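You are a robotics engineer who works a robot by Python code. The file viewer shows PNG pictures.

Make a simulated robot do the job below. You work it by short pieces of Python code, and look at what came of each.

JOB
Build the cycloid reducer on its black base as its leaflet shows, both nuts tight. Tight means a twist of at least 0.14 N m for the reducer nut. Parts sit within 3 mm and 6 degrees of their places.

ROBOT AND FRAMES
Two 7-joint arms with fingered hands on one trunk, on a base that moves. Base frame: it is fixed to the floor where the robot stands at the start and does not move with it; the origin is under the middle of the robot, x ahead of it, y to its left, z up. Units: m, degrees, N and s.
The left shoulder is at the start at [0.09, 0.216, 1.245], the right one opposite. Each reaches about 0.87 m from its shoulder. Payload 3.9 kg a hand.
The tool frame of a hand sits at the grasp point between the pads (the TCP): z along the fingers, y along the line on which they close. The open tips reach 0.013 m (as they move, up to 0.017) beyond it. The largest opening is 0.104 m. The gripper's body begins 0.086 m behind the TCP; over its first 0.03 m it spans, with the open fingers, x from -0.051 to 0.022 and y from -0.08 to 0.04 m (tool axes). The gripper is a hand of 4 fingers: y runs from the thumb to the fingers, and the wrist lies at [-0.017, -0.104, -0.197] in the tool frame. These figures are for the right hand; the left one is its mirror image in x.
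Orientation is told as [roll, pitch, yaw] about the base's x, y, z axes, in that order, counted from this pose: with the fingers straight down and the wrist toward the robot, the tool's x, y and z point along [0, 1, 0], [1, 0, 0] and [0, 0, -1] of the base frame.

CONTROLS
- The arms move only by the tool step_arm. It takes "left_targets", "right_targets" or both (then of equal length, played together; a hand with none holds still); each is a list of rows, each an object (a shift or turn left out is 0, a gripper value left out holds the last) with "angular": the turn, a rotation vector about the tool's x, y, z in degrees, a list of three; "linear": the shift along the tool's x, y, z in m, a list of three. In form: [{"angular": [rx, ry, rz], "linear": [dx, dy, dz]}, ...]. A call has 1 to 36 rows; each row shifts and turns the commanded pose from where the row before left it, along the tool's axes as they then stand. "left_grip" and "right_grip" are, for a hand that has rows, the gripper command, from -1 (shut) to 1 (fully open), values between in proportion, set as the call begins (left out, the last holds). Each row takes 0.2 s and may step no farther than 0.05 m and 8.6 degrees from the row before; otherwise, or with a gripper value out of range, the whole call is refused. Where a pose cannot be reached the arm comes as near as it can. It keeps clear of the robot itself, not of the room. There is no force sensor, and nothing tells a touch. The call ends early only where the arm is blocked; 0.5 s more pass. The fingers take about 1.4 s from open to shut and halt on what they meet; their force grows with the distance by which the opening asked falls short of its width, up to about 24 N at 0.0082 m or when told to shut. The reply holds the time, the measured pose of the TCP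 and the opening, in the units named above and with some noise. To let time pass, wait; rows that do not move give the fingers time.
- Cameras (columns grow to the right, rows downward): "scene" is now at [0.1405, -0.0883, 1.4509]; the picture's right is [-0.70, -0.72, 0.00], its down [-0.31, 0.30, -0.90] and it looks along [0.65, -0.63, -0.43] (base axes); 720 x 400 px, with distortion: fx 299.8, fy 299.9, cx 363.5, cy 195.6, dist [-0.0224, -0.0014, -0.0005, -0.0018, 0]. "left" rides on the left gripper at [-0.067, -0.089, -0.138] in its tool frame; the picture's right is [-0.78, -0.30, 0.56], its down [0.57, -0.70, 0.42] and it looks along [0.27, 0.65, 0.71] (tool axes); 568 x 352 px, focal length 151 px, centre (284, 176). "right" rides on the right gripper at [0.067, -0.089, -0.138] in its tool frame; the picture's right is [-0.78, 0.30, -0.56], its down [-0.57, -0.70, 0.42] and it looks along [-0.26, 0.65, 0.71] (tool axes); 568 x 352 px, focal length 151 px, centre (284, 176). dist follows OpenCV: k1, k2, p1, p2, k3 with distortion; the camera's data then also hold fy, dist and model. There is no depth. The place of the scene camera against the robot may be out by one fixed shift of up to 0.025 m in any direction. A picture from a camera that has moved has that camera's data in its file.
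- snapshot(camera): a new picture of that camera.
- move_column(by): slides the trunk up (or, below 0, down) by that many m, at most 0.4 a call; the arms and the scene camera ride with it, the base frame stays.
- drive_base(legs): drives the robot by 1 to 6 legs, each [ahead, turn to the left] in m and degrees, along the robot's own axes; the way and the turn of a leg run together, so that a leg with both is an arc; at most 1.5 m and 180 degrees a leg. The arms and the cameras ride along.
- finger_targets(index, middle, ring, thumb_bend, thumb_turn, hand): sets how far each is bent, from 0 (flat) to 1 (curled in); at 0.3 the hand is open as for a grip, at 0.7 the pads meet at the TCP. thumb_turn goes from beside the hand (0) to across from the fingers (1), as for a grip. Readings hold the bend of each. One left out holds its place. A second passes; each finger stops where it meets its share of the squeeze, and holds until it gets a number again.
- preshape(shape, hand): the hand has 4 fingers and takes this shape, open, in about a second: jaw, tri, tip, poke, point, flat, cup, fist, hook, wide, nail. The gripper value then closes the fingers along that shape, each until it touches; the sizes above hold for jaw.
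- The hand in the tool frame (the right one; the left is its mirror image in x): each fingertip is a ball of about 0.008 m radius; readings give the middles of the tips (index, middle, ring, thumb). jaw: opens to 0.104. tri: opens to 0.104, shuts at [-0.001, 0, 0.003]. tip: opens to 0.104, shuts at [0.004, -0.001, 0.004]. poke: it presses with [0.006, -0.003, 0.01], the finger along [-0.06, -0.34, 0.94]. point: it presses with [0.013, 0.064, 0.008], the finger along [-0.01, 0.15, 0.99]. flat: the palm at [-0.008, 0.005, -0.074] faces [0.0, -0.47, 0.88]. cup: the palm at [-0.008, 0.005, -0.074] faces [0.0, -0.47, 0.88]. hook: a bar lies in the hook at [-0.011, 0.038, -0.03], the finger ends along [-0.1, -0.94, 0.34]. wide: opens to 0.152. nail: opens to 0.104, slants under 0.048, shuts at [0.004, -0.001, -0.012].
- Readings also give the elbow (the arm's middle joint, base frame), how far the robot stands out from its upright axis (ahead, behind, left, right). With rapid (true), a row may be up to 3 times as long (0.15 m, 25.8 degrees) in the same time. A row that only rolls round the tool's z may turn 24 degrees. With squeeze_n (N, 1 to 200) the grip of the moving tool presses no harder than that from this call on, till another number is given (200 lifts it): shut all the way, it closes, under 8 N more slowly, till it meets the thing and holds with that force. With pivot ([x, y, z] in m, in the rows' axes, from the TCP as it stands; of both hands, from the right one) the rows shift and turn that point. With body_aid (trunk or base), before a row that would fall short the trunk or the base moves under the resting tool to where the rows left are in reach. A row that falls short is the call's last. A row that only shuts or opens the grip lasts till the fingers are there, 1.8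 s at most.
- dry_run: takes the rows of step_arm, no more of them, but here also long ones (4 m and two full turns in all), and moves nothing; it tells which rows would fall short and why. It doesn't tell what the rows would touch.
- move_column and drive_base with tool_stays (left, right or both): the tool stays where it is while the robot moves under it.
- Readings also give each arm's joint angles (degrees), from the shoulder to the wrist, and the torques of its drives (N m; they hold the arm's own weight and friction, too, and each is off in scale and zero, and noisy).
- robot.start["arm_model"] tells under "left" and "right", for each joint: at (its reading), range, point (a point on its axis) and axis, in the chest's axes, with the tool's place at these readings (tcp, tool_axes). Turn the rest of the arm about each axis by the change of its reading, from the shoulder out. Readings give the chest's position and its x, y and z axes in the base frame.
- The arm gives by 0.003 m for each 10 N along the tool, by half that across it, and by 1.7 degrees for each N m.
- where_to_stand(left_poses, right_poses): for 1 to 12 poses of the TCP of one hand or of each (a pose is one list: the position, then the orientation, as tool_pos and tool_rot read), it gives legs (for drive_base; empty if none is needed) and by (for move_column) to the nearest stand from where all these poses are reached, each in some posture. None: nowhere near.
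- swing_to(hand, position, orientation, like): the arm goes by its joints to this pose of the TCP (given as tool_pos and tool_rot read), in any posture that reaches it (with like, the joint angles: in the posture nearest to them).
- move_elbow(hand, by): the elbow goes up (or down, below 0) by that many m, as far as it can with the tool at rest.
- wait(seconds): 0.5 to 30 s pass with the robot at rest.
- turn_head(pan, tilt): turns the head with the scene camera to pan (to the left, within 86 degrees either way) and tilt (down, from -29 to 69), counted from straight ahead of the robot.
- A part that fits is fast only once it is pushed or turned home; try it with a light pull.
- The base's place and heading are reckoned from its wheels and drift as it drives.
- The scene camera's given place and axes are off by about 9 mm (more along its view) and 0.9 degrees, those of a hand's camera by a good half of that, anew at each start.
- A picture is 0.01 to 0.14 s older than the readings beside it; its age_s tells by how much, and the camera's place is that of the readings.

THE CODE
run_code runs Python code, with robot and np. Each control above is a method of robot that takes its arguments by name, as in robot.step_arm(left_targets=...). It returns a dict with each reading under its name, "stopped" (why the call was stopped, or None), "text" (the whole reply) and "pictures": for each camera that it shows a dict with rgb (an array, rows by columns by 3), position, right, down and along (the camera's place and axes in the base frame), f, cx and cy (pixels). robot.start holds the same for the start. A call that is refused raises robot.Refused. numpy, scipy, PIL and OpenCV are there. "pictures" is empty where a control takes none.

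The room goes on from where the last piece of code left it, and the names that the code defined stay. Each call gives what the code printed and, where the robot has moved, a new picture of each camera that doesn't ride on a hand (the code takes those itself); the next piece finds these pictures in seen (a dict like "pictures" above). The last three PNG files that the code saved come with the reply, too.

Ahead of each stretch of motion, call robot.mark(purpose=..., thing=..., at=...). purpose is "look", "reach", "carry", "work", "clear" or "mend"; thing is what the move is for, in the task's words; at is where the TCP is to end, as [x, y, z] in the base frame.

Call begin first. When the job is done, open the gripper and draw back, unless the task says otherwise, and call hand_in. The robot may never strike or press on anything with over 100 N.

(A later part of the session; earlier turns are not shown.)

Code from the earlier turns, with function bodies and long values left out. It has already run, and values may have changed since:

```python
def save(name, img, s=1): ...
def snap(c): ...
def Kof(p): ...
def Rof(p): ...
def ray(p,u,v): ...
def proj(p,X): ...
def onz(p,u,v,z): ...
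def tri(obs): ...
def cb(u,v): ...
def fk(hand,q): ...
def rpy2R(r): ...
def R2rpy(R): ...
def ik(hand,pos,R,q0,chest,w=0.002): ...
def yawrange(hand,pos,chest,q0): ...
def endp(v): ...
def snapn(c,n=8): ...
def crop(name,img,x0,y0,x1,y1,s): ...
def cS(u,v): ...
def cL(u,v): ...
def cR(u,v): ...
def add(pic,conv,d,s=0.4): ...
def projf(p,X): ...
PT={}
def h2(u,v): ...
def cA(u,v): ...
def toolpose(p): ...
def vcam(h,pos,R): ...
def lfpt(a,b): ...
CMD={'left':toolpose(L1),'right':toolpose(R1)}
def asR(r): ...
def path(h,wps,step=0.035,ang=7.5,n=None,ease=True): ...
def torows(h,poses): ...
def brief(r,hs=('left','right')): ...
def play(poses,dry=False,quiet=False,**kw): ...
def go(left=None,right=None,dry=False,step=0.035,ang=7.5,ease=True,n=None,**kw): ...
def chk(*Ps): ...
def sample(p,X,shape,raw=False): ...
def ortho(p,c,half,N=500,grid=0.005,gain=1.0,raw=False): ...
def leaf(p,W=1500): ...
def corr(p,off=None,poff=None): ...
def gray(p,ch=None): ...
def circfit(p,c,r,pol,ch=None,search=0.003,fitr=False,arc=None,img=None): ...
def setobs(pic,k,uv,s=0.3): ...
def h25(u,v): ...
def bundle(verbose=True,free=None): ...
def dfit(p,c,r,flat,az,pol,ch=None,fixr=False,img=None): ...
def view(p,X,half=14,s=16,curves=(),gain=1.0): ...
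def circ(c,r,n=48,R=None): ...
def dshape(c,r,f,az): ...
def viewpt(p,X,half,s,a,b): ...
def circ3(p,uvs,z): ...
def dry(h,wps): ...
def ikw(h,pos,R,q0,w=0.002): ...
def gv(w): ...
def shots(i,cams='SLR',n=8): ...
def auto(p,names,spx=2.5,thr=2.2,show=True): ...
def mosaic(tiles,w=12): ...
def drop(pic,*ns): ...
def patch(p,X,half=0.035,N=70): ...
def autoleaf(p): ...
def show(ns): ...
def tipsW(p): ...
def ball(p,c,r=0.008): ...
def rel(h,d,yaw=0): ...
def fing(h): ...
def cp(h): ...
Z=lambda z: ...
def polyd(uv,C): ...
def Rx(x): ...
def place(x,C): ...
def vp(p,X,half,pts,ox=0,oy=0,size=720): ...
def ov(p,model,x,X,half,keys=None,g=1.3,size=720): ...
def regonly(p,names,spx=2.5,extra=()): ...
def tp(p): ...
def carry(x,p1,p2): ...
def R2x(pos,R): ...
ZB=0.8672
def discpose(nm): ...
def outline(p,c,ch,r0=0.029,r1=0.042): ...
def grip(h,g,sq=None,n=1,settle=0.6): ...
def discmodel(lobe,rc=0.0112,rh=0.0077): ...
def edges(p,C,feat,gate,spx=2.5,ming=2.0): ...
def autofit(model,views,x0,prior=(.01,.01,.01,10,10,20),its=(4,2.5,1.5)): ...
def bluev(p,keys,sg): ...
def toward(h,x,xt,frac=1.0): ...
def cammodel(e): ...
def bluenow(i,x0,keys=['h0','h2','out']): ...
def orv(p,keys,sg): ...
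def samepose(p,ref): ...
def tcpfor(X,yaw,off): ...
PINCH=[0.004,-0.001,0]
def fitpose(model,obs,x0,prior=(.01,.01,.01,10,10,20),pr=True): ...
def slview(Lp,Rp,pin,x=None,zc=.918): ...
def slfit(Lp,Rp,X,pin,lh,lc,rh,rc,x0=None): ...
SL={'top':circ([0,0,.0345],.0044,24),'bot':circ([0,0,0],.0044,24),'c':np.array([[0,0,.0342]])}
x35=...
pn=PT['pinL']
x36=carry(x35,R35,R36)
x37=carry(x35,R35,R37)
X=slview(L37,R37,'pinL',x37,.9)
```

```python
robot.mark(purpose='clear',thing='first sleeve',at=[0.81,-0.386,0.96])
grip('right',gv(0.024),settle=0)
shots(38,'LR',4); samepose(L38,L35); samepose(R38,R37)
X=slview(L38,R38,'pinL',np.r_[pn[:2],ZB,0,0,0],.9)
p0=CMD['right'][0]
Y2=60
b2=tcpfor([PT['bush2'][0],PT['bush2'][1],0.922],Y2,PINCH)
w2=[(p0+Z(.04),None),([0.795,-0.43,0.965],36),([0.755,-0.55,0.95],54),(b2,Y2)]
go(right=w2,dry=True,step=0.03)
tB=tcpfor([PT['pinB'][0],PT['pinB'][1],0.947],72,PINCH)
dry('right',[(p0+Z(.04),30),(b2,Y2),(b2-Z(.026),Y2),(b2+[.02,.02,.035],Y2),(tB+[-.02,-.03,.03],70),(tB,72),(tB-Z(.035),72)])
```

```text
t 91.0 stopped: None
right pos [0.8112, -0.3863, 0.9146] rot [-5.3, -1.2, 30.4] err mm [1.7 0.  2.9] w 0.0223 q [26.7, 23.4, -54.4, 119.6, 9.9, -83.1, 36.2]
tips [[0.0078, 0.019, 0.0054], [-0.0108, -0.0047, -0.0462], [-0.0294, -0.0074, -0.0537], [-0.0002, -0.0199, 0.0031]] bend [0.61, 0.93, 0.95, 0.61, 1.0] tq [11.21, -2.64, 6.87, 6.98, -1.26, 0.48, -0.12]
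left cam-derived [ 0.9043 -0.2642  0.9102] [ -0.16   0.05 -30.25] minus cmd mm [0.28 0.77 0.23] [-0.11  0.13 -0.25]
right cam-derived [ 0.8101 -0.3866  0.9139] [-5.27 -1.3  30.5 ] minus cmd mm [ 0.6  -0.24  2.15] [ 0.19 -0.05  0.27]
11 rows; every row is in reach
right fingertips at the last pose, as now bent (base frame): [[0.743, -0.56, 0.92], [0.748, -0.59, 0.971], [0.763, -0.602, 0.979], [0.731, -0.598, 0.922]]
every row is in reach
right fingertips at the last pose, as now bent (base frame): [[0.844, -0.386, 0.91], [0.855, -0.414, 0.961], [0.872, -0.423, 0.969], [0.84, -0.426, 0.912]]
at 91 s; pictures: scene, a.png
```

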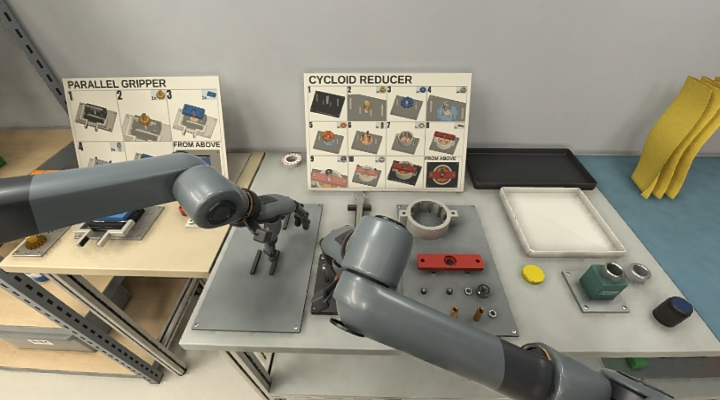

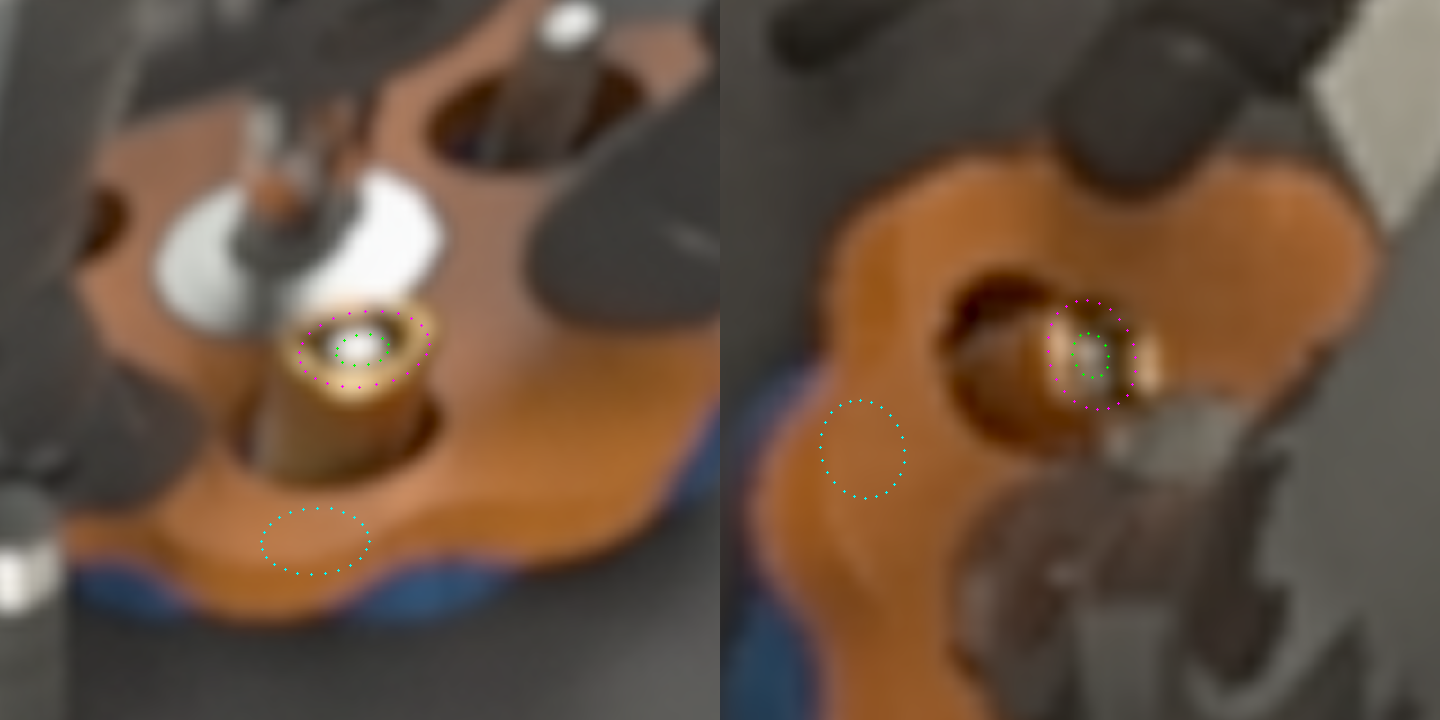

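```python
robot.mark(purpose='reach',thing='second sleeve',at=[float(b2[0]),float(b2[1]),0.8965])
r=go(right=w2,step=0.03,right_grip=gv(0.03)); fing('right')
shots(39,'R',6); T=regonly(R39,['bsFL','bsFR','mLFR','mRFL','mRFR','barL','barR','bush2','bush3']); save('c.png',mosaic(T))
def tipview(p,n,hf=40,zt=None,r=.005):
    a,A=tp(p); TW=a+np.array(p['tips'])@A.T; X=PT[n] if isinstance(n,str) else np.array(n); mid=TW[[0,3]].mean(0); print('pinch middle minus thing, mm',((mid-X)*1000).round(1))
    save('a.png',view(p,X+Z(.012),hf,400/hf,[np.vstack([ball(p,t+Z(-.004)) for t in TW[[0,3]]]),np.vstack([circ([t[0],t[1],X[2]],.007) for t in TW[[0,3]]]),circ(X,r)],1.3)); return mid-X
d=tipview(R39,'bush2')
```

```text
t 93.7 stopped: None
right pos [0.7416, -0.5797, 0.9254] rot [0.2, -0.2, 59.9] err mm [1.6 1.6 3.4] w 0.0269 q [-1.7, 49.3, -14.1, 139.4, 60.9, -74.9, -15.0]
tips [[0.009, 0.021, 0.0052], [-0.0108, -0.0047, -0.0462], [-0.0294, -0.0074, -0.0537], [-0.0005, -0.0226, 0.003]] bend [0.59, 0.93, 0.95, 0.6, 1.0] tq [8.06, 4.34, 6.87, 5.66, -0.66, 0.53, -0.07]
right cam-derived [ 0.7402 -0.5809  0.9235] [-3.00e-02 -1.70e-01  5.98e+01] minus cmd mm [0.25 0.37 1.49] [ 0.13 -0.11 -0.2 ]
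R39 8 rms 0.43 [0.08 0.45 0.16] [('mLFR', [0.9, -0.4]), ('bush2', [-0.2, 1.1])]
pinch middle minus thing, mm [ 0.3  1.3 24.6]
at 94 s; pictures: scene, c.png, a.png
```

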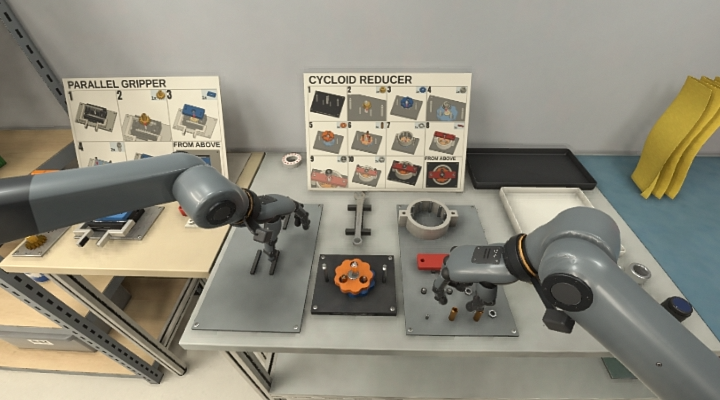

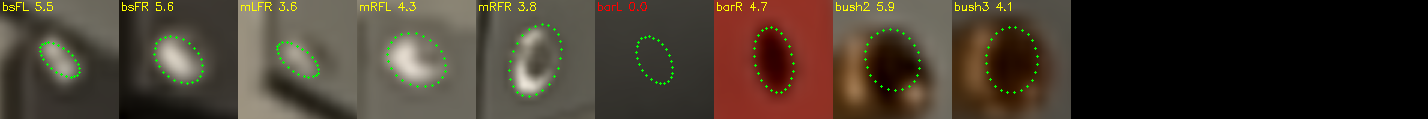

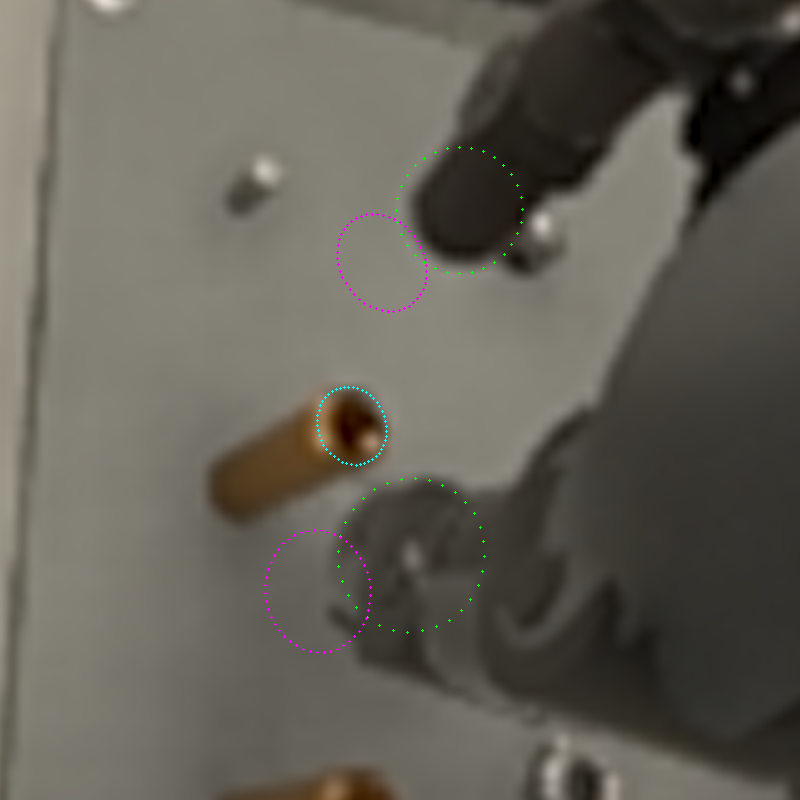

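```python
p0=CMD['right'][0]
r=go(right=[([p0[0]+.0003,p0[1]-.0012,0.8958],Y2)],step=0.012,quiet=True)
grip('right',-1,5)
p0=CMD['right'][0]; tB=tcpfor([PT['pinB'][0],PT['pinB'][1],0.946],Y2,PINCH)
robot.mark(purpose='carry',thing='second sleeve',at=[float(tB[0]),float(tB[1]),0.913])
w=[(p0+Z(.012),Y2),(p0+Z(.025),Y2),(p0+[.035,.025,.065],Y2),(tB+[.012,-.045,.03],Y2),(tB+[0.002,-.004,.012],Y2),(tB,Y2)]
r=go(right=w,step=0.025); fing('right')
shots(40,'LR',6); regonly(L40,['bsBL','bsFL','bsFR','mLFR']); T=regonly(R40,['bsFL','bsFR','bsBL','mLFR','mLFL','barL','pinR','pinL']); save('c.png',mosaic(T))
X=slview(L40,R40,'pinB')
```

```text
t 96.8 stopped: None
right pos [0.7418, -0.5804, 0.8992] rot [0.2, -0.1, 59.8] err mm [1.5 2.1 3.4] w 0.0056 q [-3.3, 48.7, -16.7, 137.0, 58.3, -71.9, -17.2]
tips [[0.0066, 0.0075, 0.004], [-0.0103, -0.004, -0.0547], [-0.0302, -0.006, -0.0625], [-0.0011, -0.0137, 0.0033]] bend [0.7, 0.99, 1.0, 0.66, 1.0] tq [7.46, 4.3, 7.33, 6.15, -0.72, 0.52, -0.14]
t 99.9 stopped: None
right pos [0.8454, -0.4085, 0.9478] rot [0.1, -0.1, 60.1] err mm [ 0.4 -0.5  1.8] w 0.0046 q [33.9, 29.5, -40.0, 115.3, 48.7, -76.9, 1.3]
tips [[0.0074, 0.008, 0.0045], [-0.0104, -0.0027, -0.056], [-0.0298, -0.0049, -0.0626], [0.0003, -0.0137, 0.0027]] bend [0.7, 1.0, 1.0, 0.67, 1.0] tq [14.29, 0.39, 8.44, 6.21, -0.82, 0.59, -0.1]
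left cam-derived [ 0.9043 -0.2642  0.9102] [ -0.16   0.06 -30.26] minus cmd mm [0.27 0.75 0.22] [-0.11  0.13 -0.26]
right cam-derived [ 0.8458 -0.4063  0.9473] [ 4.000e-02 -1.100e-01  6.015e+01] minus cmd mm [0.73 1.61 1.32] [ 0.11 -0.02  0.15]
L40 3 rms 0.18 [-0.07 -0.25  0.21] []
R40 7 rms 0.32 [-0.52 -0.71 -0.75] []
at 100 s; pictures: scene, c.png, a.png
```

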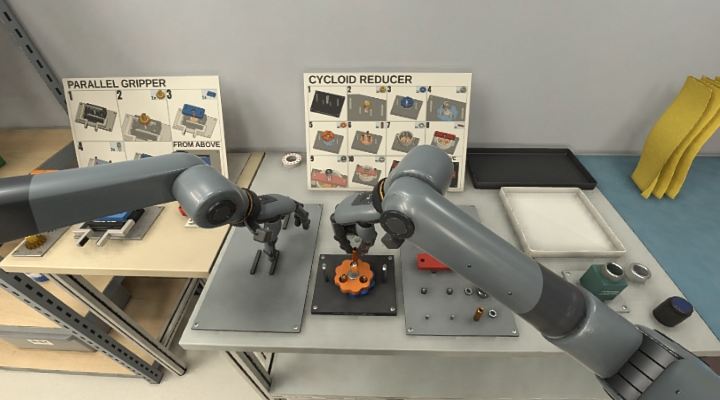

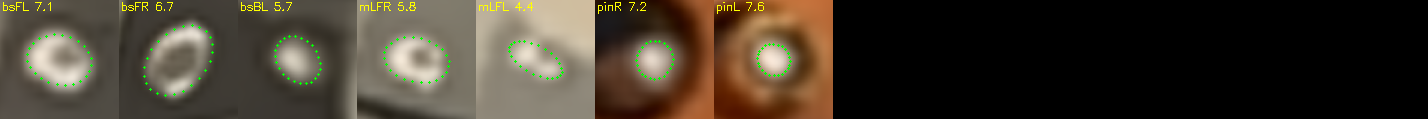

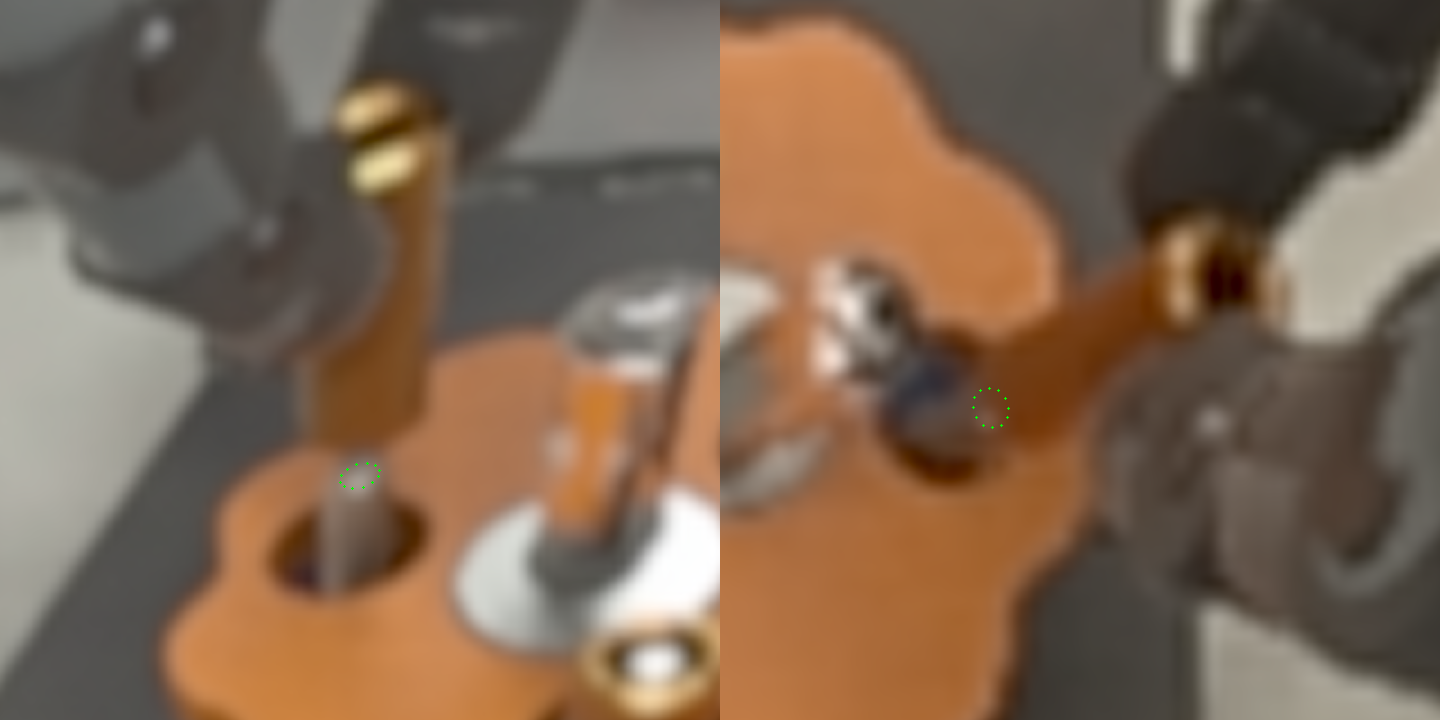

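```python
x40=slfit(L40,R40,X,'pinB',[(452,130),(447,220),(437,310),(428,410),(400,442),(345,455),(305,420),(303,370),(335,110),(380,80),(430,95)],(386,133),[(1000,335),(1070,295),(1140,255),(1040,452),(1085,430),(1295,290)],(1228,275))
```

```text
pose [ 0.8406 -0.4071  0.9095] tilt x,y [ 0.7 -1.2] yaw 0.1 sd [0.27 0.34 0.34 0.91 0.68 1.  ] rms 1.07
foot off mm [-0.5 -0.3  8.1]
at 100 s; pictures: a.png
```

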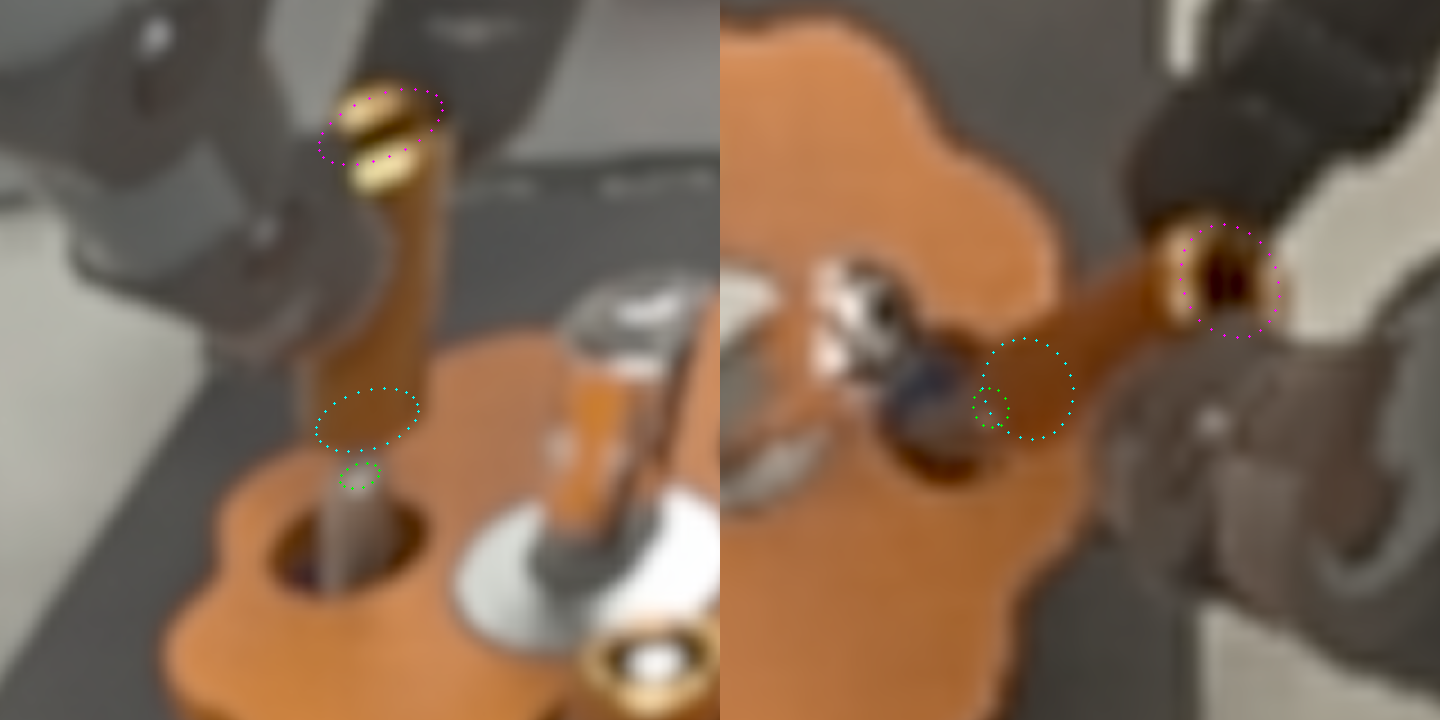

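```python
pn=PT['pinB']
r=go(right=[toward('right',x40,np.r_[pn[:2],0.904,0,0,0]),toward('right',x40,np.r_[pn[:2],0.895,0,0,0])],n=5,ease=False); fing('right')
shots(41,'LR',4); samepose(L41,L40); regonly(R41,['bsFL','bsFR','bsBL','mLFR','pinR','pinL'])
x41=carry(x40,R40,R41); print(x41.round(4),((x41[:3]-pn)*1000).round(1)); X=slview(L41,R41,'pinB',x41,.908)
```

```text
t 101.4 stopped: None
right pos [0.8477, -0.4082, 0.9335] rot [0.8, 1.1, 59.9] err mm [ 1.4 -1.   2. ] w 0.0046 q [33.9, 29.1, -41.0, 113.3, 48.7, -76.5, 1.0]
tips [[0.0074, 0.008, 0.0045], [-0.0104, -0.0027, -0.056], [-0.0298, -0.0049, -0.0626], [0.0003, -0.0137, 0.0027]] bend [0.7, 1.0, 1.0, 0.67, 1.0] tq [13.93, 0.02, 7.92, 5.81, -0.86, 0.67, -0.14]
left cam-derived [ 0.9043 -0.2642  0.9102] [ -0.16   0.06 -30.25] minus cmd mm [0.28 0.77 0.23] [-0.11  0.13 -0.25]
right cam-derived [ 0.8467 -0.4072  0.9328] [ 0.84  1.19 59.92] minus cmd mm [0.37 0.02 1.36] [0.08 0.12 0.01]
R41 6 rms 0.23 [-0.32 -0.28 -0.15] []
[ 0.8408 -0.4077  0.8957  0.0134  0.1271 -0.0703] [-0.3 -0.9 -5.6]
at 101 s; pictures: scene, a.png
```

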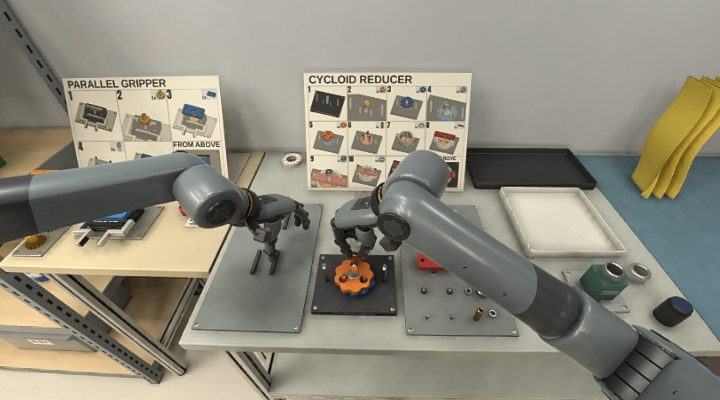

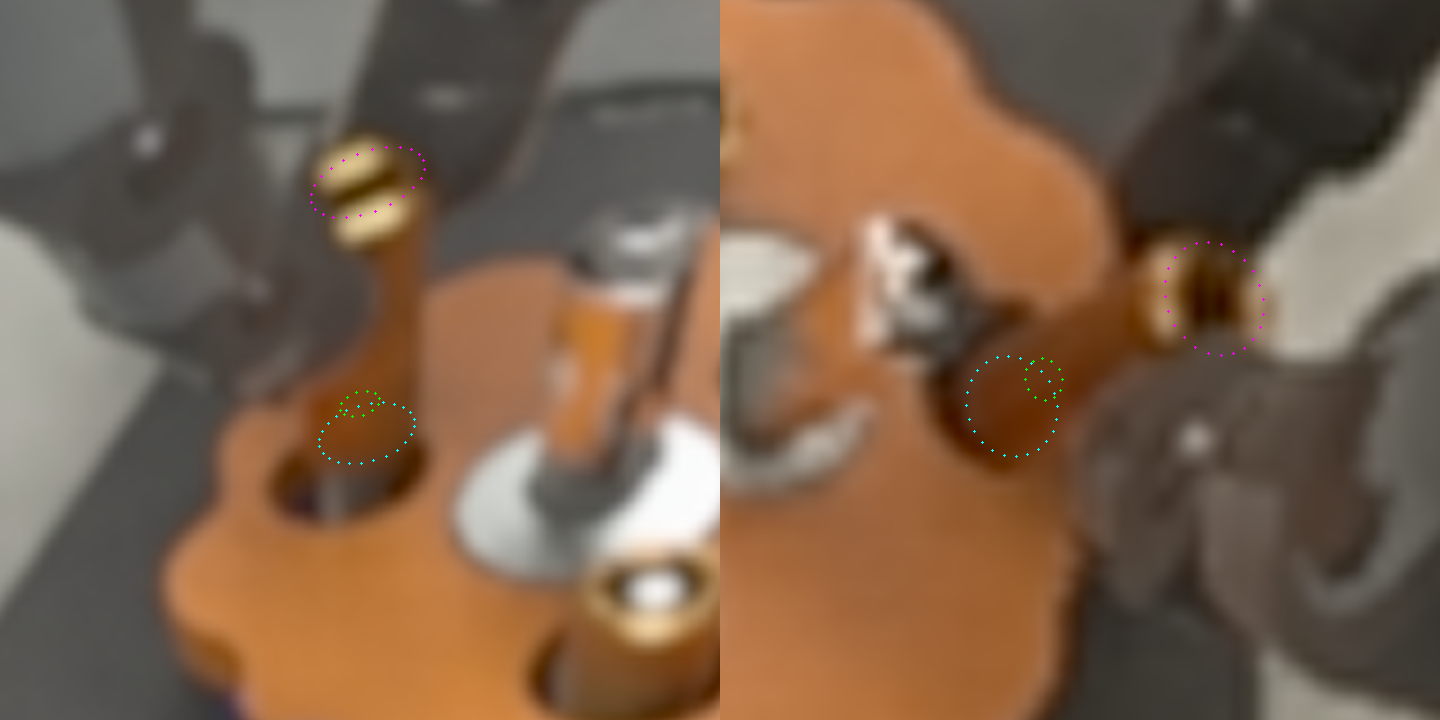

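```python
r=go(right=[rel('right',[0,0.0005,-0.0195])],n=6); fing('right')
shots(42,'LR',4); samepose(L42,L40); regonly(R42,['bsFL','bsFR','bsBL','mLFR','pinR','pinL'])
x42=carry(x40,R40,R42); print(x42.round(4),((x42[:3]-pn)*1000).round(1)); X=slview(L42,R42,'pinB',x42,.9)
import shutil; shutil.copy('a.png','b.png')
if x42[2]<0.878:
    robot.mark(purpose='clear',thing='second sleeve',at=[0.846,-0.407,0.96])
    grip('right',gv(0.024),settle=0)
    shots(43,'LR',4); samepose(L43,L40); samepose(R43,R42); X=slview(L43,R43,'pinB',np.r_[pn[:2],ZB,0,0,0],.9)
```

```text
t 103.1 stopped: None
right pos [0.8456, -0.4067, 0.9158] rot [0.8, 1.1, 59.9] err mm [-0.7  0.   3.8] w 0.0044 q [32.7, 28.8, -42.2, 111.8, 47.4, -74.3, 0.0]
tips [[0.0074, 0.008, 0.0045], [-0.0104, -0.0027, -0.056], [-0.0298, -0.0049, -0.0626], [-0.0002, -0.0129, 0.0033]] bend [0.69, 1.0, 1.0, 0.67, 1.0] tq [13.22, -0.36, 8.23, 6.21, -0.99, 0.75, -0.14]
left cam-derived [ 0.9041 -0.2643  0.9103] [ -0.15   0.05 -30.26] minus cmd mm [0.11 0.67 0.35] [-0.11  0.12 -0.26]
right cam-derived [ 0.8477 -0.4078  0.9129] [ 0.87  1.23 59.95] minus cmd mm [ 1.43 -1.08  0.96] [0.06 0.17 0.04]
R42 6 rms 0.19 [-0.95  0.82  0.27] []
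[ 0.8411 -0.4071  0.8762  0.0309  0.189  -0.0338] [  0.1  -0.3 -25.1]
t 104.6 stopped: None
right pos [0.8459, -0.4066, 0.9156] rot [0.8, 1.1, 59.9] err mm [-0.4  0.1  3.6] w 0.0242 q [32.7, 28.8, -42.2, 111.8, 47.4, -74.3, 0.0]
tips [[0.0092, 0.0194, 0.0042], [-0.0111, -0.0028, -0.0455], [-0.0302, -0.0073, -0.0547], [-0.0003, -0.0216, 0.0022]] bend [0.61, 0.93, 0.95, 0.61, 1.0] tq [13.74, -0.39, 8.19, 6.17, -0.77, 0.61, -0.13]
left cam-derived [ 0.9043 -0.2642  0.9102] [ -0.16   0.06 -30.25] minus cmd mm [0.27 0.77 0.22] [-0.11  0.13 -0.25]
right cam-derived [ 0.8479 -0.4077  0.9127] [ 0.87  1.22 59.94] minus cmd mm [ 1.66 -0.95  0.79] [0.07 0.16 0.04]
at 105 s; pictures: scene, b.png, a.png
```

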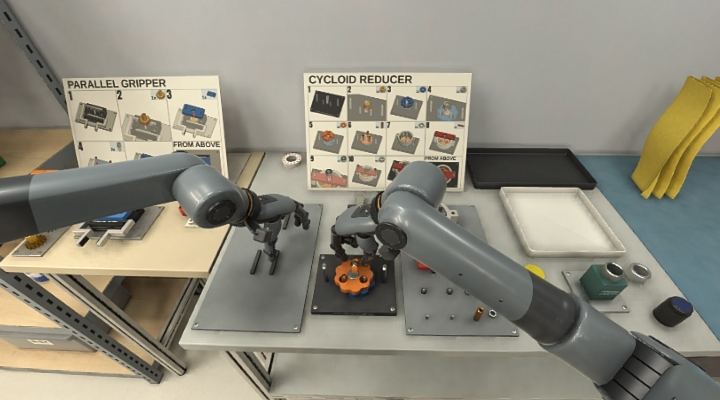

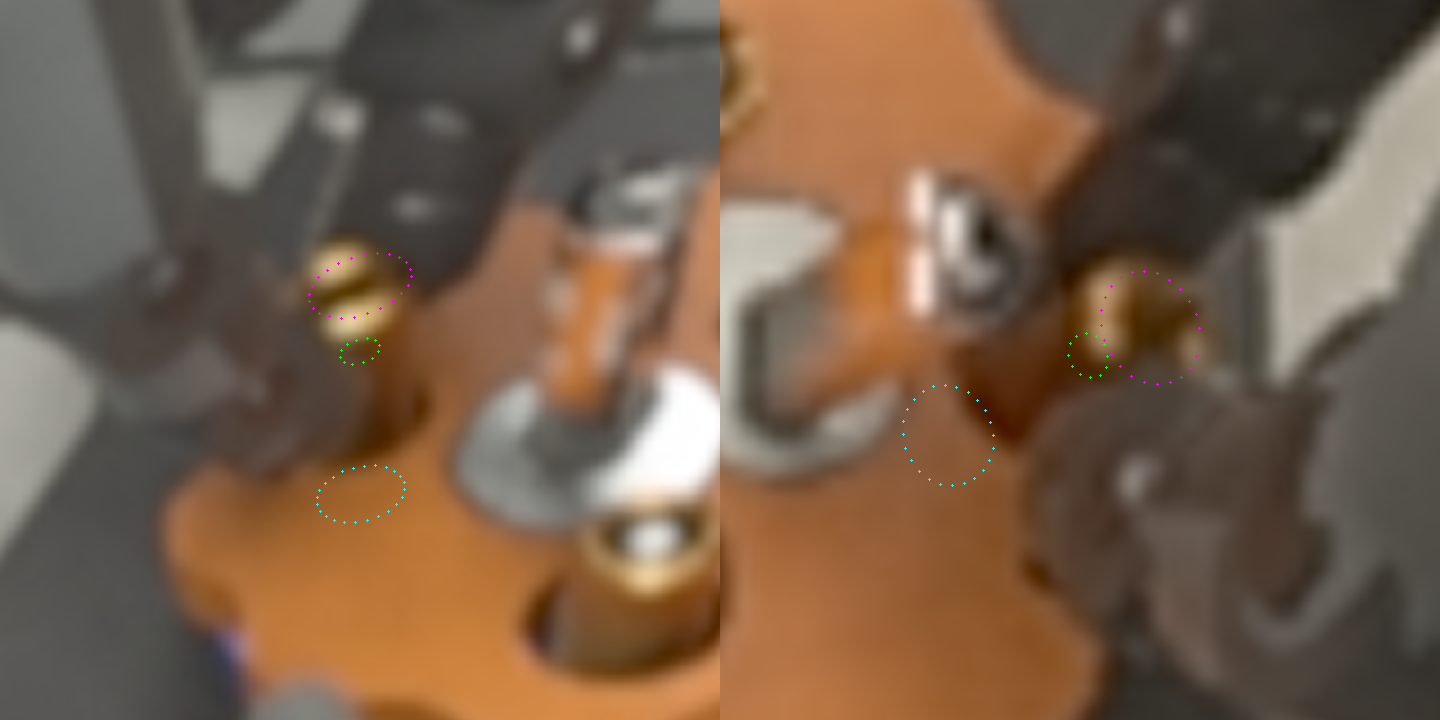

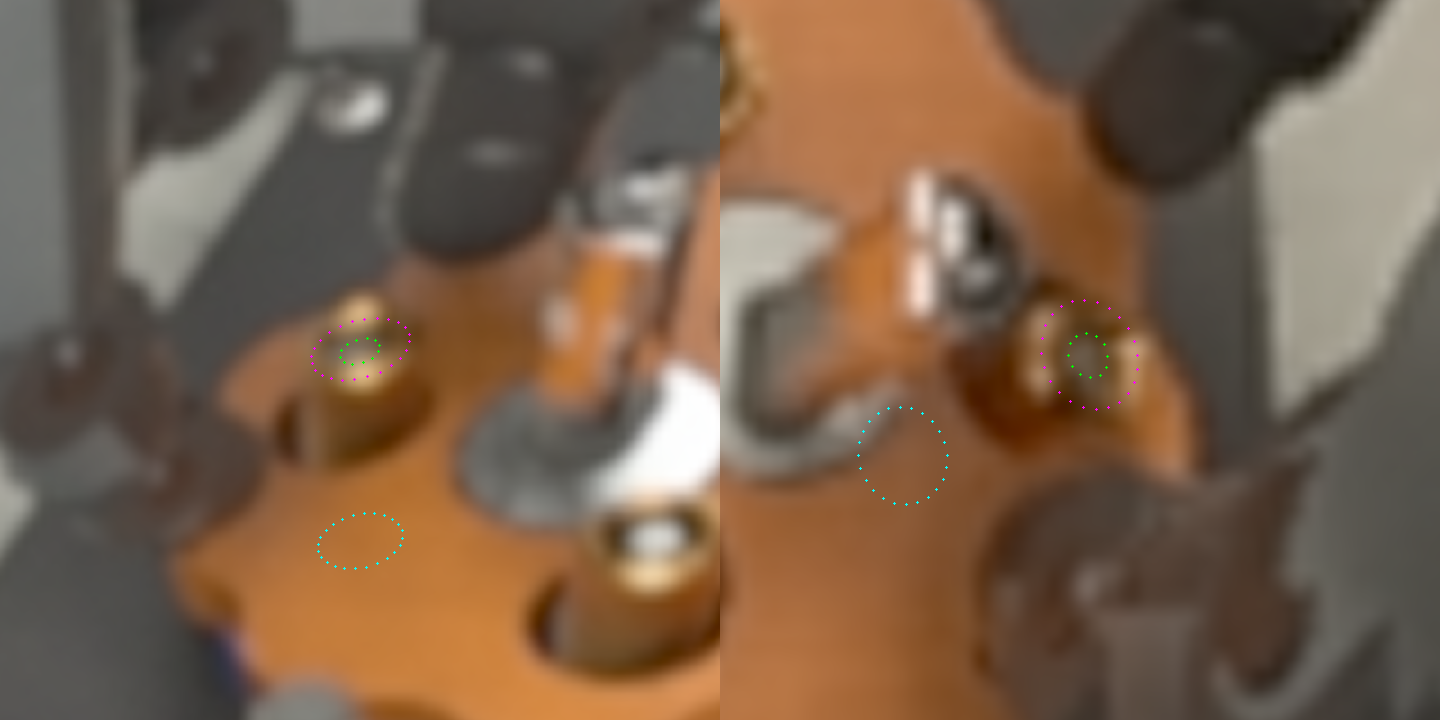

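```python
p0=CMD['right'][0]; Y3=55
b3=tcpfor([PT['bush3'][0],PT['bush3'][1],0.92],Y3,PINCH)+[-.0003,-.001,0]
w3=[(p0+Z(.042),None),([0.825,-0.46,0.966],58),([0.76,-0.595,0.945],56),(b3,Y3)]
tR=tcpfor([PT['pinR'][0],PT['pinR'][1],0.946],-12,PINCH)
dry('right',w3+[(b3-Z(.025),Y3),(b3+Z(.002),Y3),(b3+[.03,.04,.035],45),([0.785,-0.50,0.968],15),(tR+[-.005,-.015,.015],-8),(tR,-12),(tR-Z(.033),-12)])
robot.mark(purpose='reach',thing='third sleeve',at=[float(b3[0]),float(b3[1]),0.8965])
r=go(right=w3,step=0.03,right_grip=gv(0.03)); fing('right')
shots(44,'R',6); T=regonly(R44,['bsFL','bsFR','mLFR','mRFL','mRFR','barL','barR','bush3']); save('c.png',mosaic(T))
d=tipview(R44,'bush3')
```

```text
numpy/linalg/_linalg.py:2431: RuntimeWarning: invalid value encountered in det
  r = _umath_linalg.det(a, signature=signature)
Traceback (most recent call last):
  File "code73", line 6, in <module>
    dry('right',w3+[(b3-Z(.025),Y3),(b3+Z(.002),Y3),(b3+[.03,.04,.035],45),([0.785,-0.50,0.968],15),(tR+[-.005,-.015,.015],-8),(tR,-12),(tR-Z(.033),-12)])
    ~~~^^^^^^^^^^^^^^^^^^^^^^^^^^^^^^^^^^^^^^^^^^^^^^^^^^^^^^^^^^^^^^^^^^^^^^^^^^^^^^^^^^^^^^^^^^^^^^^^^^^^^^^^^^^^^^^^^^^^^^^^^^^^^^^^^^^^^^^^^^^^^^^^^^^
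  File "code18", line 5, in dry
    print(robot.dry_run(**{h+'_targets':torows(h,poses)})['text'])
                                        ~~~~~~^^^^^^^^^
  File "code12", line 25, in torows
    rows.append({'linear':[float(x) for x in R.T@(p2-p)],'angular':[float(x) for x in np.degrees(Rot.from_matrix(R.T@R2).as_rotvec())]});p,R=p2,R2
                                                                                                 ~~~~~~~~~~~~~~~^^^^^^^^
numpy.linalg.LinAlgError: SVD did not converge
at 105 s; pictures: none, as the robot has not moved
```

```python
def dry(h,wps):
    poses=[];R=CMD[h][1]
    for w in wps:
        R=R if w[1] is None else asR(w[1]); poses.append((np.array(w[0],float),R))
    t=robot.dry_run(**{h+'_targets':torows(h,poses)})['text']; print(t.split('\n')[0]); return t.startswith('every')
ok=dry('right',w3+[(b3-Z(.025),Y3),(b3+Z(.002),Y3),(b3+[.03,.04,.035],45),([0.785,-0.50,0.968],15),(tR+[-.005,-.015,.015],-8),(tR,-12),(tR-Z(.033),-12)])
if ok:
    robot.mark(purpose='reach',thing='third sleeve',at=[float(b3[0]),float(b3[1]),0.8965])
    r=go(right=w3,step=0.03,right_grip=gv(0.03)); fing('right')
    shots(44,'R',6); T=regonly(R44,['bsFL','bsFR','mLFR','mRFL','mRFR','barL','barR','bush3']); save('c.png',mosaic(T))
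    d=tipview(R44,'bush3')
```

```text
every row is in reach
t 107.4 stopped: None
right pos [0.7362, -0.6284, 0.922] rot [-0.4, 0.0, 55.1] err mm [-0.1 -1.4  2. ] w 0.029 q [-9.4, 52.4, -5.7, 139.5, 64.1, -72.2, -17.3]
tips [[0.009, 0.0221, 0.0034], [-0.0111, -0.0028, -0.0455], [-0.0302, -0.0073, -0.0547], [-0.0001, -0.0246, 0.0039]] bend [0.59, 0.93, 0.95, 0.59, 1.0] tq [7.15, 6.05, 7.24, 5.52, -0.59, 0.52, -0.07]
right cam-derived [ 0.7365 -0.629   0.92  ] [-2.500e-01 -5.000e-02  5.504e+01] minus cmd mm [ 0.29 -2.04 -0.03] [-0.1  -0.23  0.04]
R44 6 rms 0.31 [-0.29  0.66  0.48] []
pinch middle minus thing, mm [-0.8 -2.1 21.7]
at 107 s; pictures: scene, c.png, a.png
```

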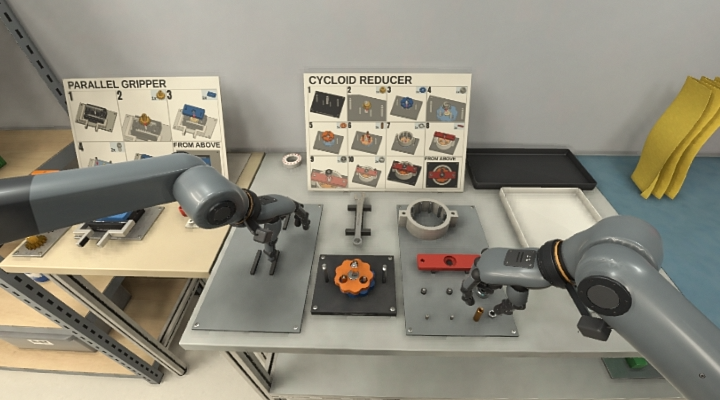

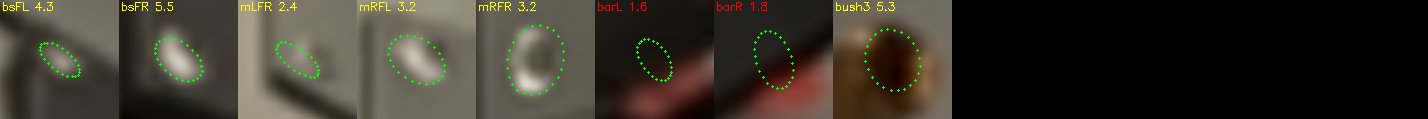

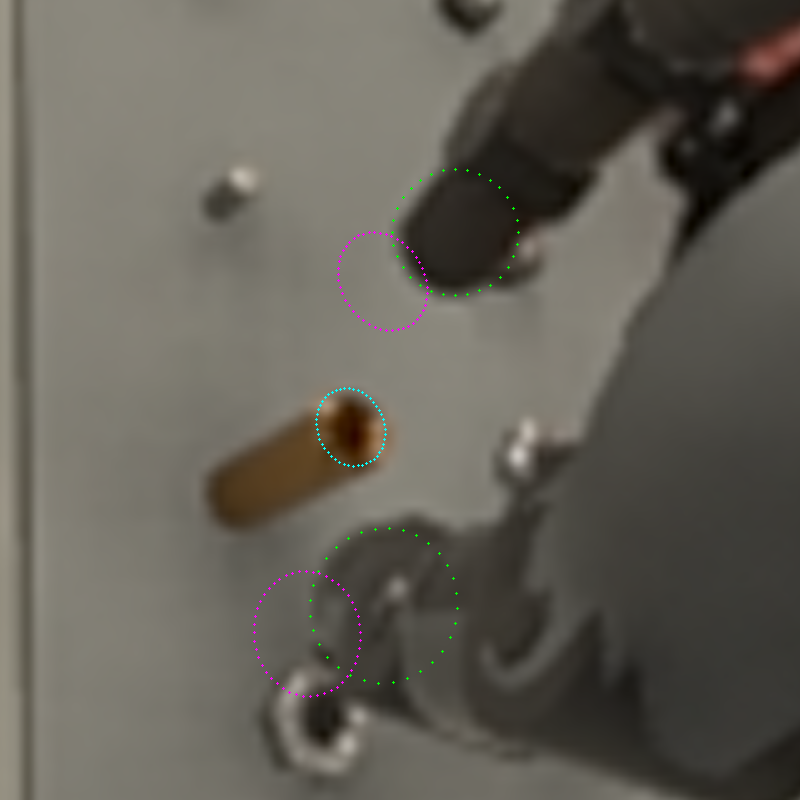

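```python
p0=CMD['right'][0]
r=go(right=[([p0[0]+.0012,p0[1]+.0016,0.8962],Y3)],step=0.012,quiet=True)
grip('right',-1,5)
p0=CMD['right'][0]
robot.mark(purpose='carry',thing='third sleeve',at=[float(tR[0]),float(tR[1]),0.913])
w=[(p0+Z(.012),Y3),(p0+Z(.025),Y3),(p0+[.025,.04,.055],42),([0.782,-0.50,0.968],15),(tR+[-.005,-.015,.016],-8),(tR,-12)]
r=go(right=w,step=0.025); fing('right')
shots(45,'LR',6); regonly(L45,['bsBL','bsFL','bsFR','mLFR']); T=regonly(R45,['bsFL','bsFR','bsBL','mLFR','barL','barR','pinL','pinB']); save('c.png',mosaic(T))
X=slview(L45,R45,'pinR')
```

```text
t 111.1 stopped: None
right pos [0.7373, -0.6255, 0.8993] rot [-0.3, 0.0, 55.1] err mm [-0.2 -0.1  3.1] w 0.0026 q [-9.9, 51.4, -9.1, 137.4, 61.2, -69.7, -18.8]
tips [[0.0065, 0.0071, 0.0046], [-0.011, -0.0022, -0.0549], [-0.0297, -0.0062, -0.062], [-0.0008, -0.0142, 0.0031]] bend [0.69, 0.99, 1.0, 0.67, 1.0] tq [6.52, 5.37, 7.56, 5.87, -0.65, 0.56, -0.14]
t 114.2 stopped: None
right pos [0.8066, -0.4264, 0.9479] rot [0.2, -0.1, -12.2] err mm [0.5 1.6 1.9] w 0.0026 q [27.0, 16.9, -53.1, 119.7, -3.5, -107.9, 69.5]
tips [[0.0074, 0.0082, 0.0046], [-0.011, -0.0022, -0.0549], [-0.0299, -0.0049, -0.062], [0.0008, -0.0128, 0.0022]] bend [0.68, 0.99, 1.0, 0.67, 1.0] tq [11.5, -3.82, 5.78, 6.45, -1.42, 0.2, -0.1]
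left cam-derived [ 0.9043 -0.2643  0.9103] [ -0.15   0.05 -30.26] minus cmd mm [0.31 0.67 0.35] [-0.11  0.12 -0.26]
right cam-derived [ 0.8065 -0.4269  0.9472] [  0.08  -0.1  -12.12] minus cmd mm [0.44 1.15 1.17] [ 0.05 -0.12 -0.12]
L45 3 rms 0.13 [-0.12 -0.29  0.2 ] []
R45 7 rms 0.16 [-0.2  -0.11 -0.27] []
at 114 s; pictures: scene, c.png, a.png
```

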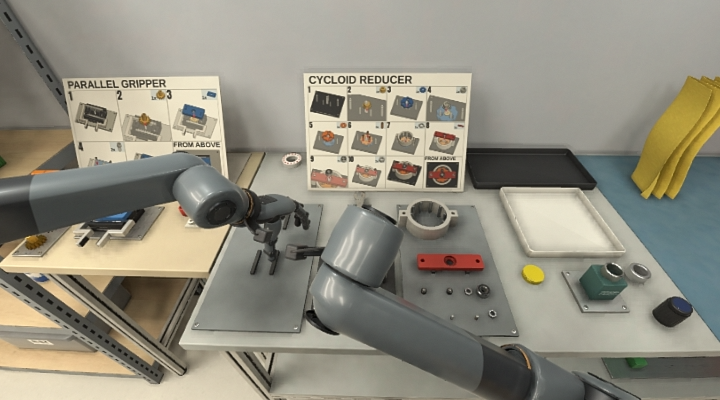

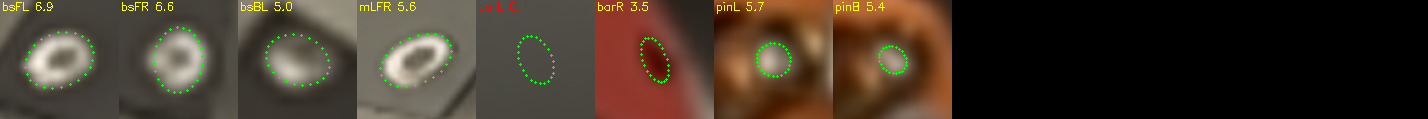

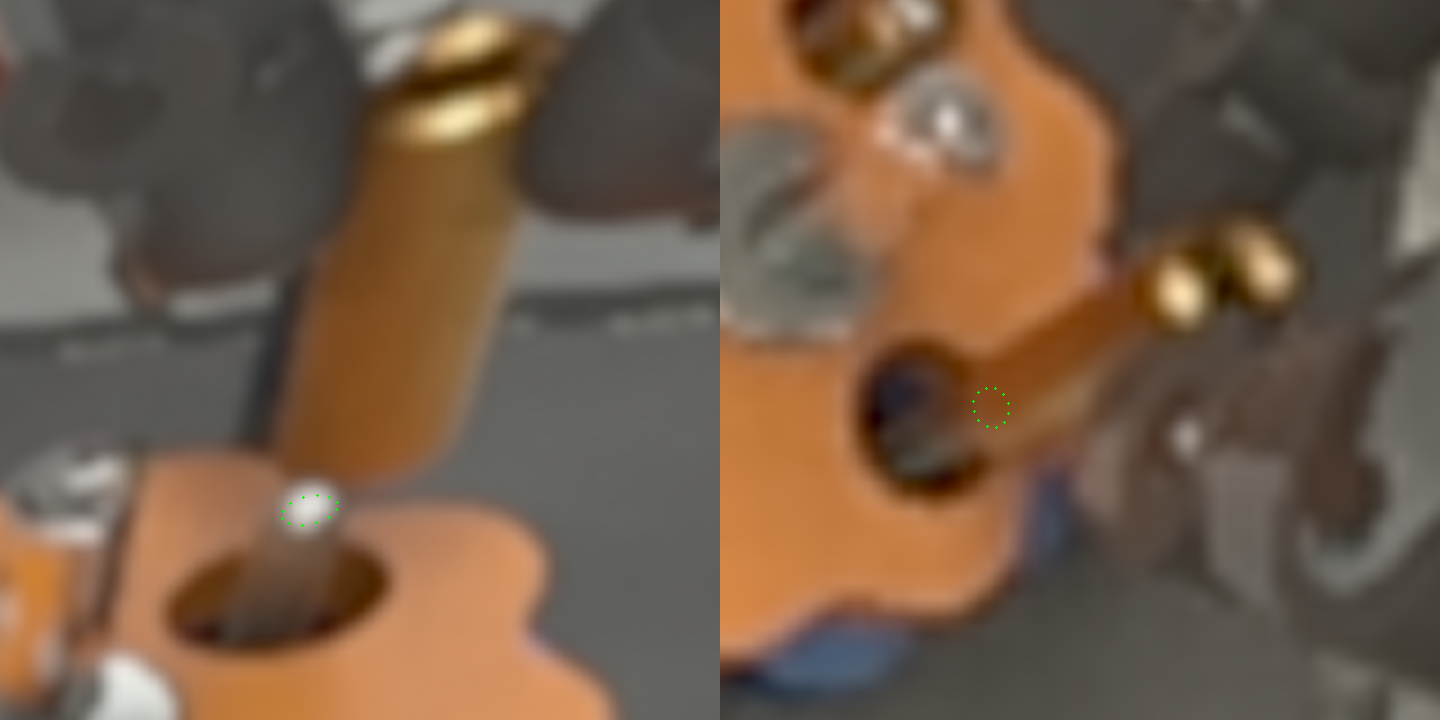

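```python
x45=slfit(L45,R45,X,'pinR',[(520,225),(490,330),(462,420),(430,468),(360,485),(272,455),(290,370),(315,270),(480,10),(555,35)],(462,78),[(975,362),(1050,322),(1120,280),(1000,468),(1060,435),(1302,265)],(1218,278))
```

```text
pose [ 0.8036 -0.4228  0.9086] tilt x,y [1.5 3.6] yaw -0.0 sd [0.27 0.5  0.44 1.4  0.75 1.  ] rms 1.64
foot off mm [-2.4  1.2  7.1]
at 114 s; pictures: a.png
```

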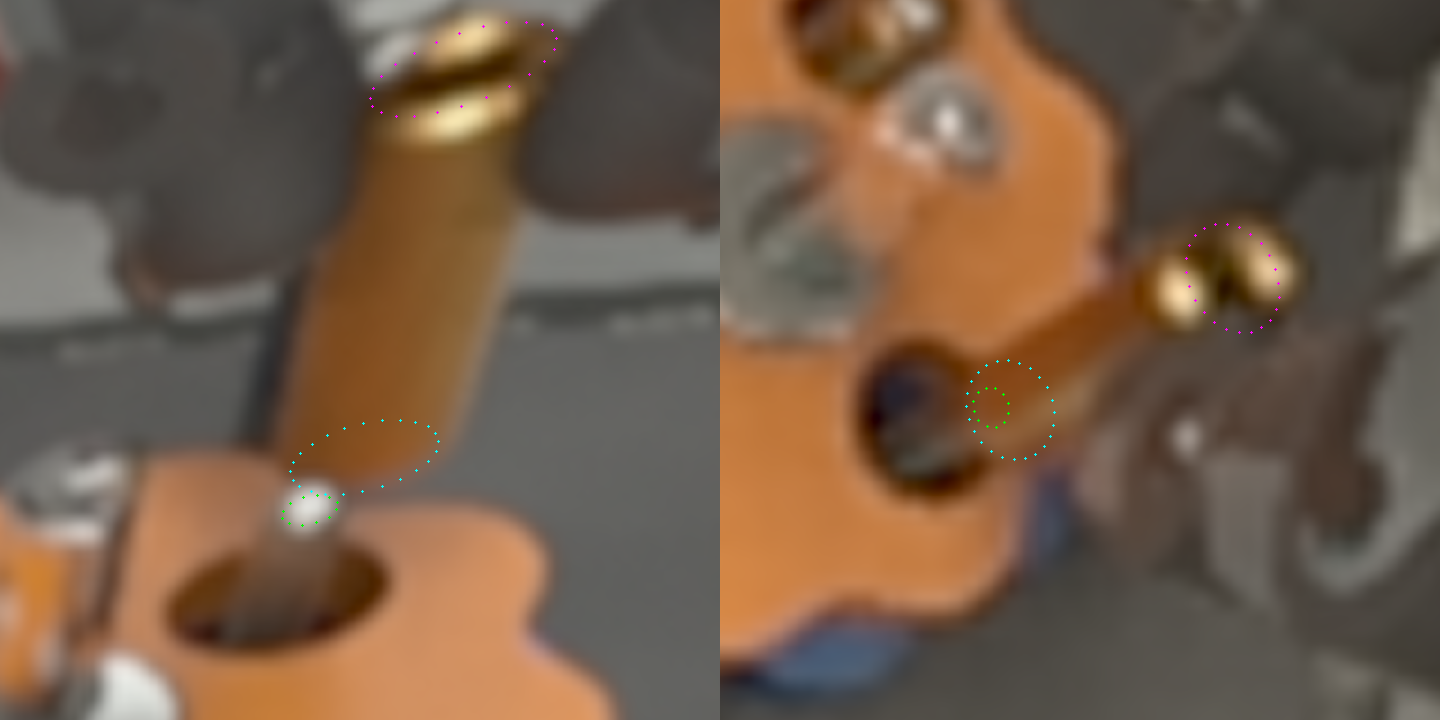

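```python
pn=PT['pinR']; xa=x45.copy(); xa[3]=0.8
r=go(right=[toward('right',xa,np.r_[pn[:2],0.9035,0,0,0])],n=3,ease=False); fing('right')
shots(46,'LR',6); samepose(L46,L45); regonly(R46,['bsFL','bsFR','bsBL','mLFR','barR','pinL','pinB'])
x46=carry(x45,R45,R46); print(x46.round(4),((x46[:3]-pn)*1000).round(1)); X=slview(L46,R46,'pinR',x46,.914)
```

```text
t 115.4 stopped: None
right pos [0.8062, -0.4297, 0.9434] rot [0.2, -3.8, -12.2] err mm [ 0.1 -1.   2.3] w 0.0027 q [26.0, 18.6, -55.7, 120.4, -7.5, -105.5, 71.1]
tips [[0.007, 0.0075, 0.005], [-0.011, -0.0022, -0.0549], [-0.0299, -0.0049, -0.062], [0.0003, -0.013, 0.0033]] bend [0.69, 0.99, 1.0, 0.67, 1.0] tq [10.65, -3.24, 5.95, 7.03, -1.46, 0.35, -0.08]
left cam-derived [ 0.9044 -0.2641  0.9102] [ -0.17   0.06 -30.26] minus cmd mm [0.36 0.86 0.21] [-0.11  0.14 -0.26]
right cam-derived [ 0.8063 -0.4299  0.9417] [  0.14  -3.85 -12.15] minus cmd mm [ 0.18 -1.26  0.61] [ 0.13 -0.17 -0.14]
R46 7 rms 0.61 [-0.37  1.36  0.45] [('pinB', [2.2, -0.4])]
[ 0.8056 -0.4246  0.9036  0.881  -0.0543 -0.0063] [-0.3 -0.7  2.1]
at 115 s; pictures: scene, a.png
```

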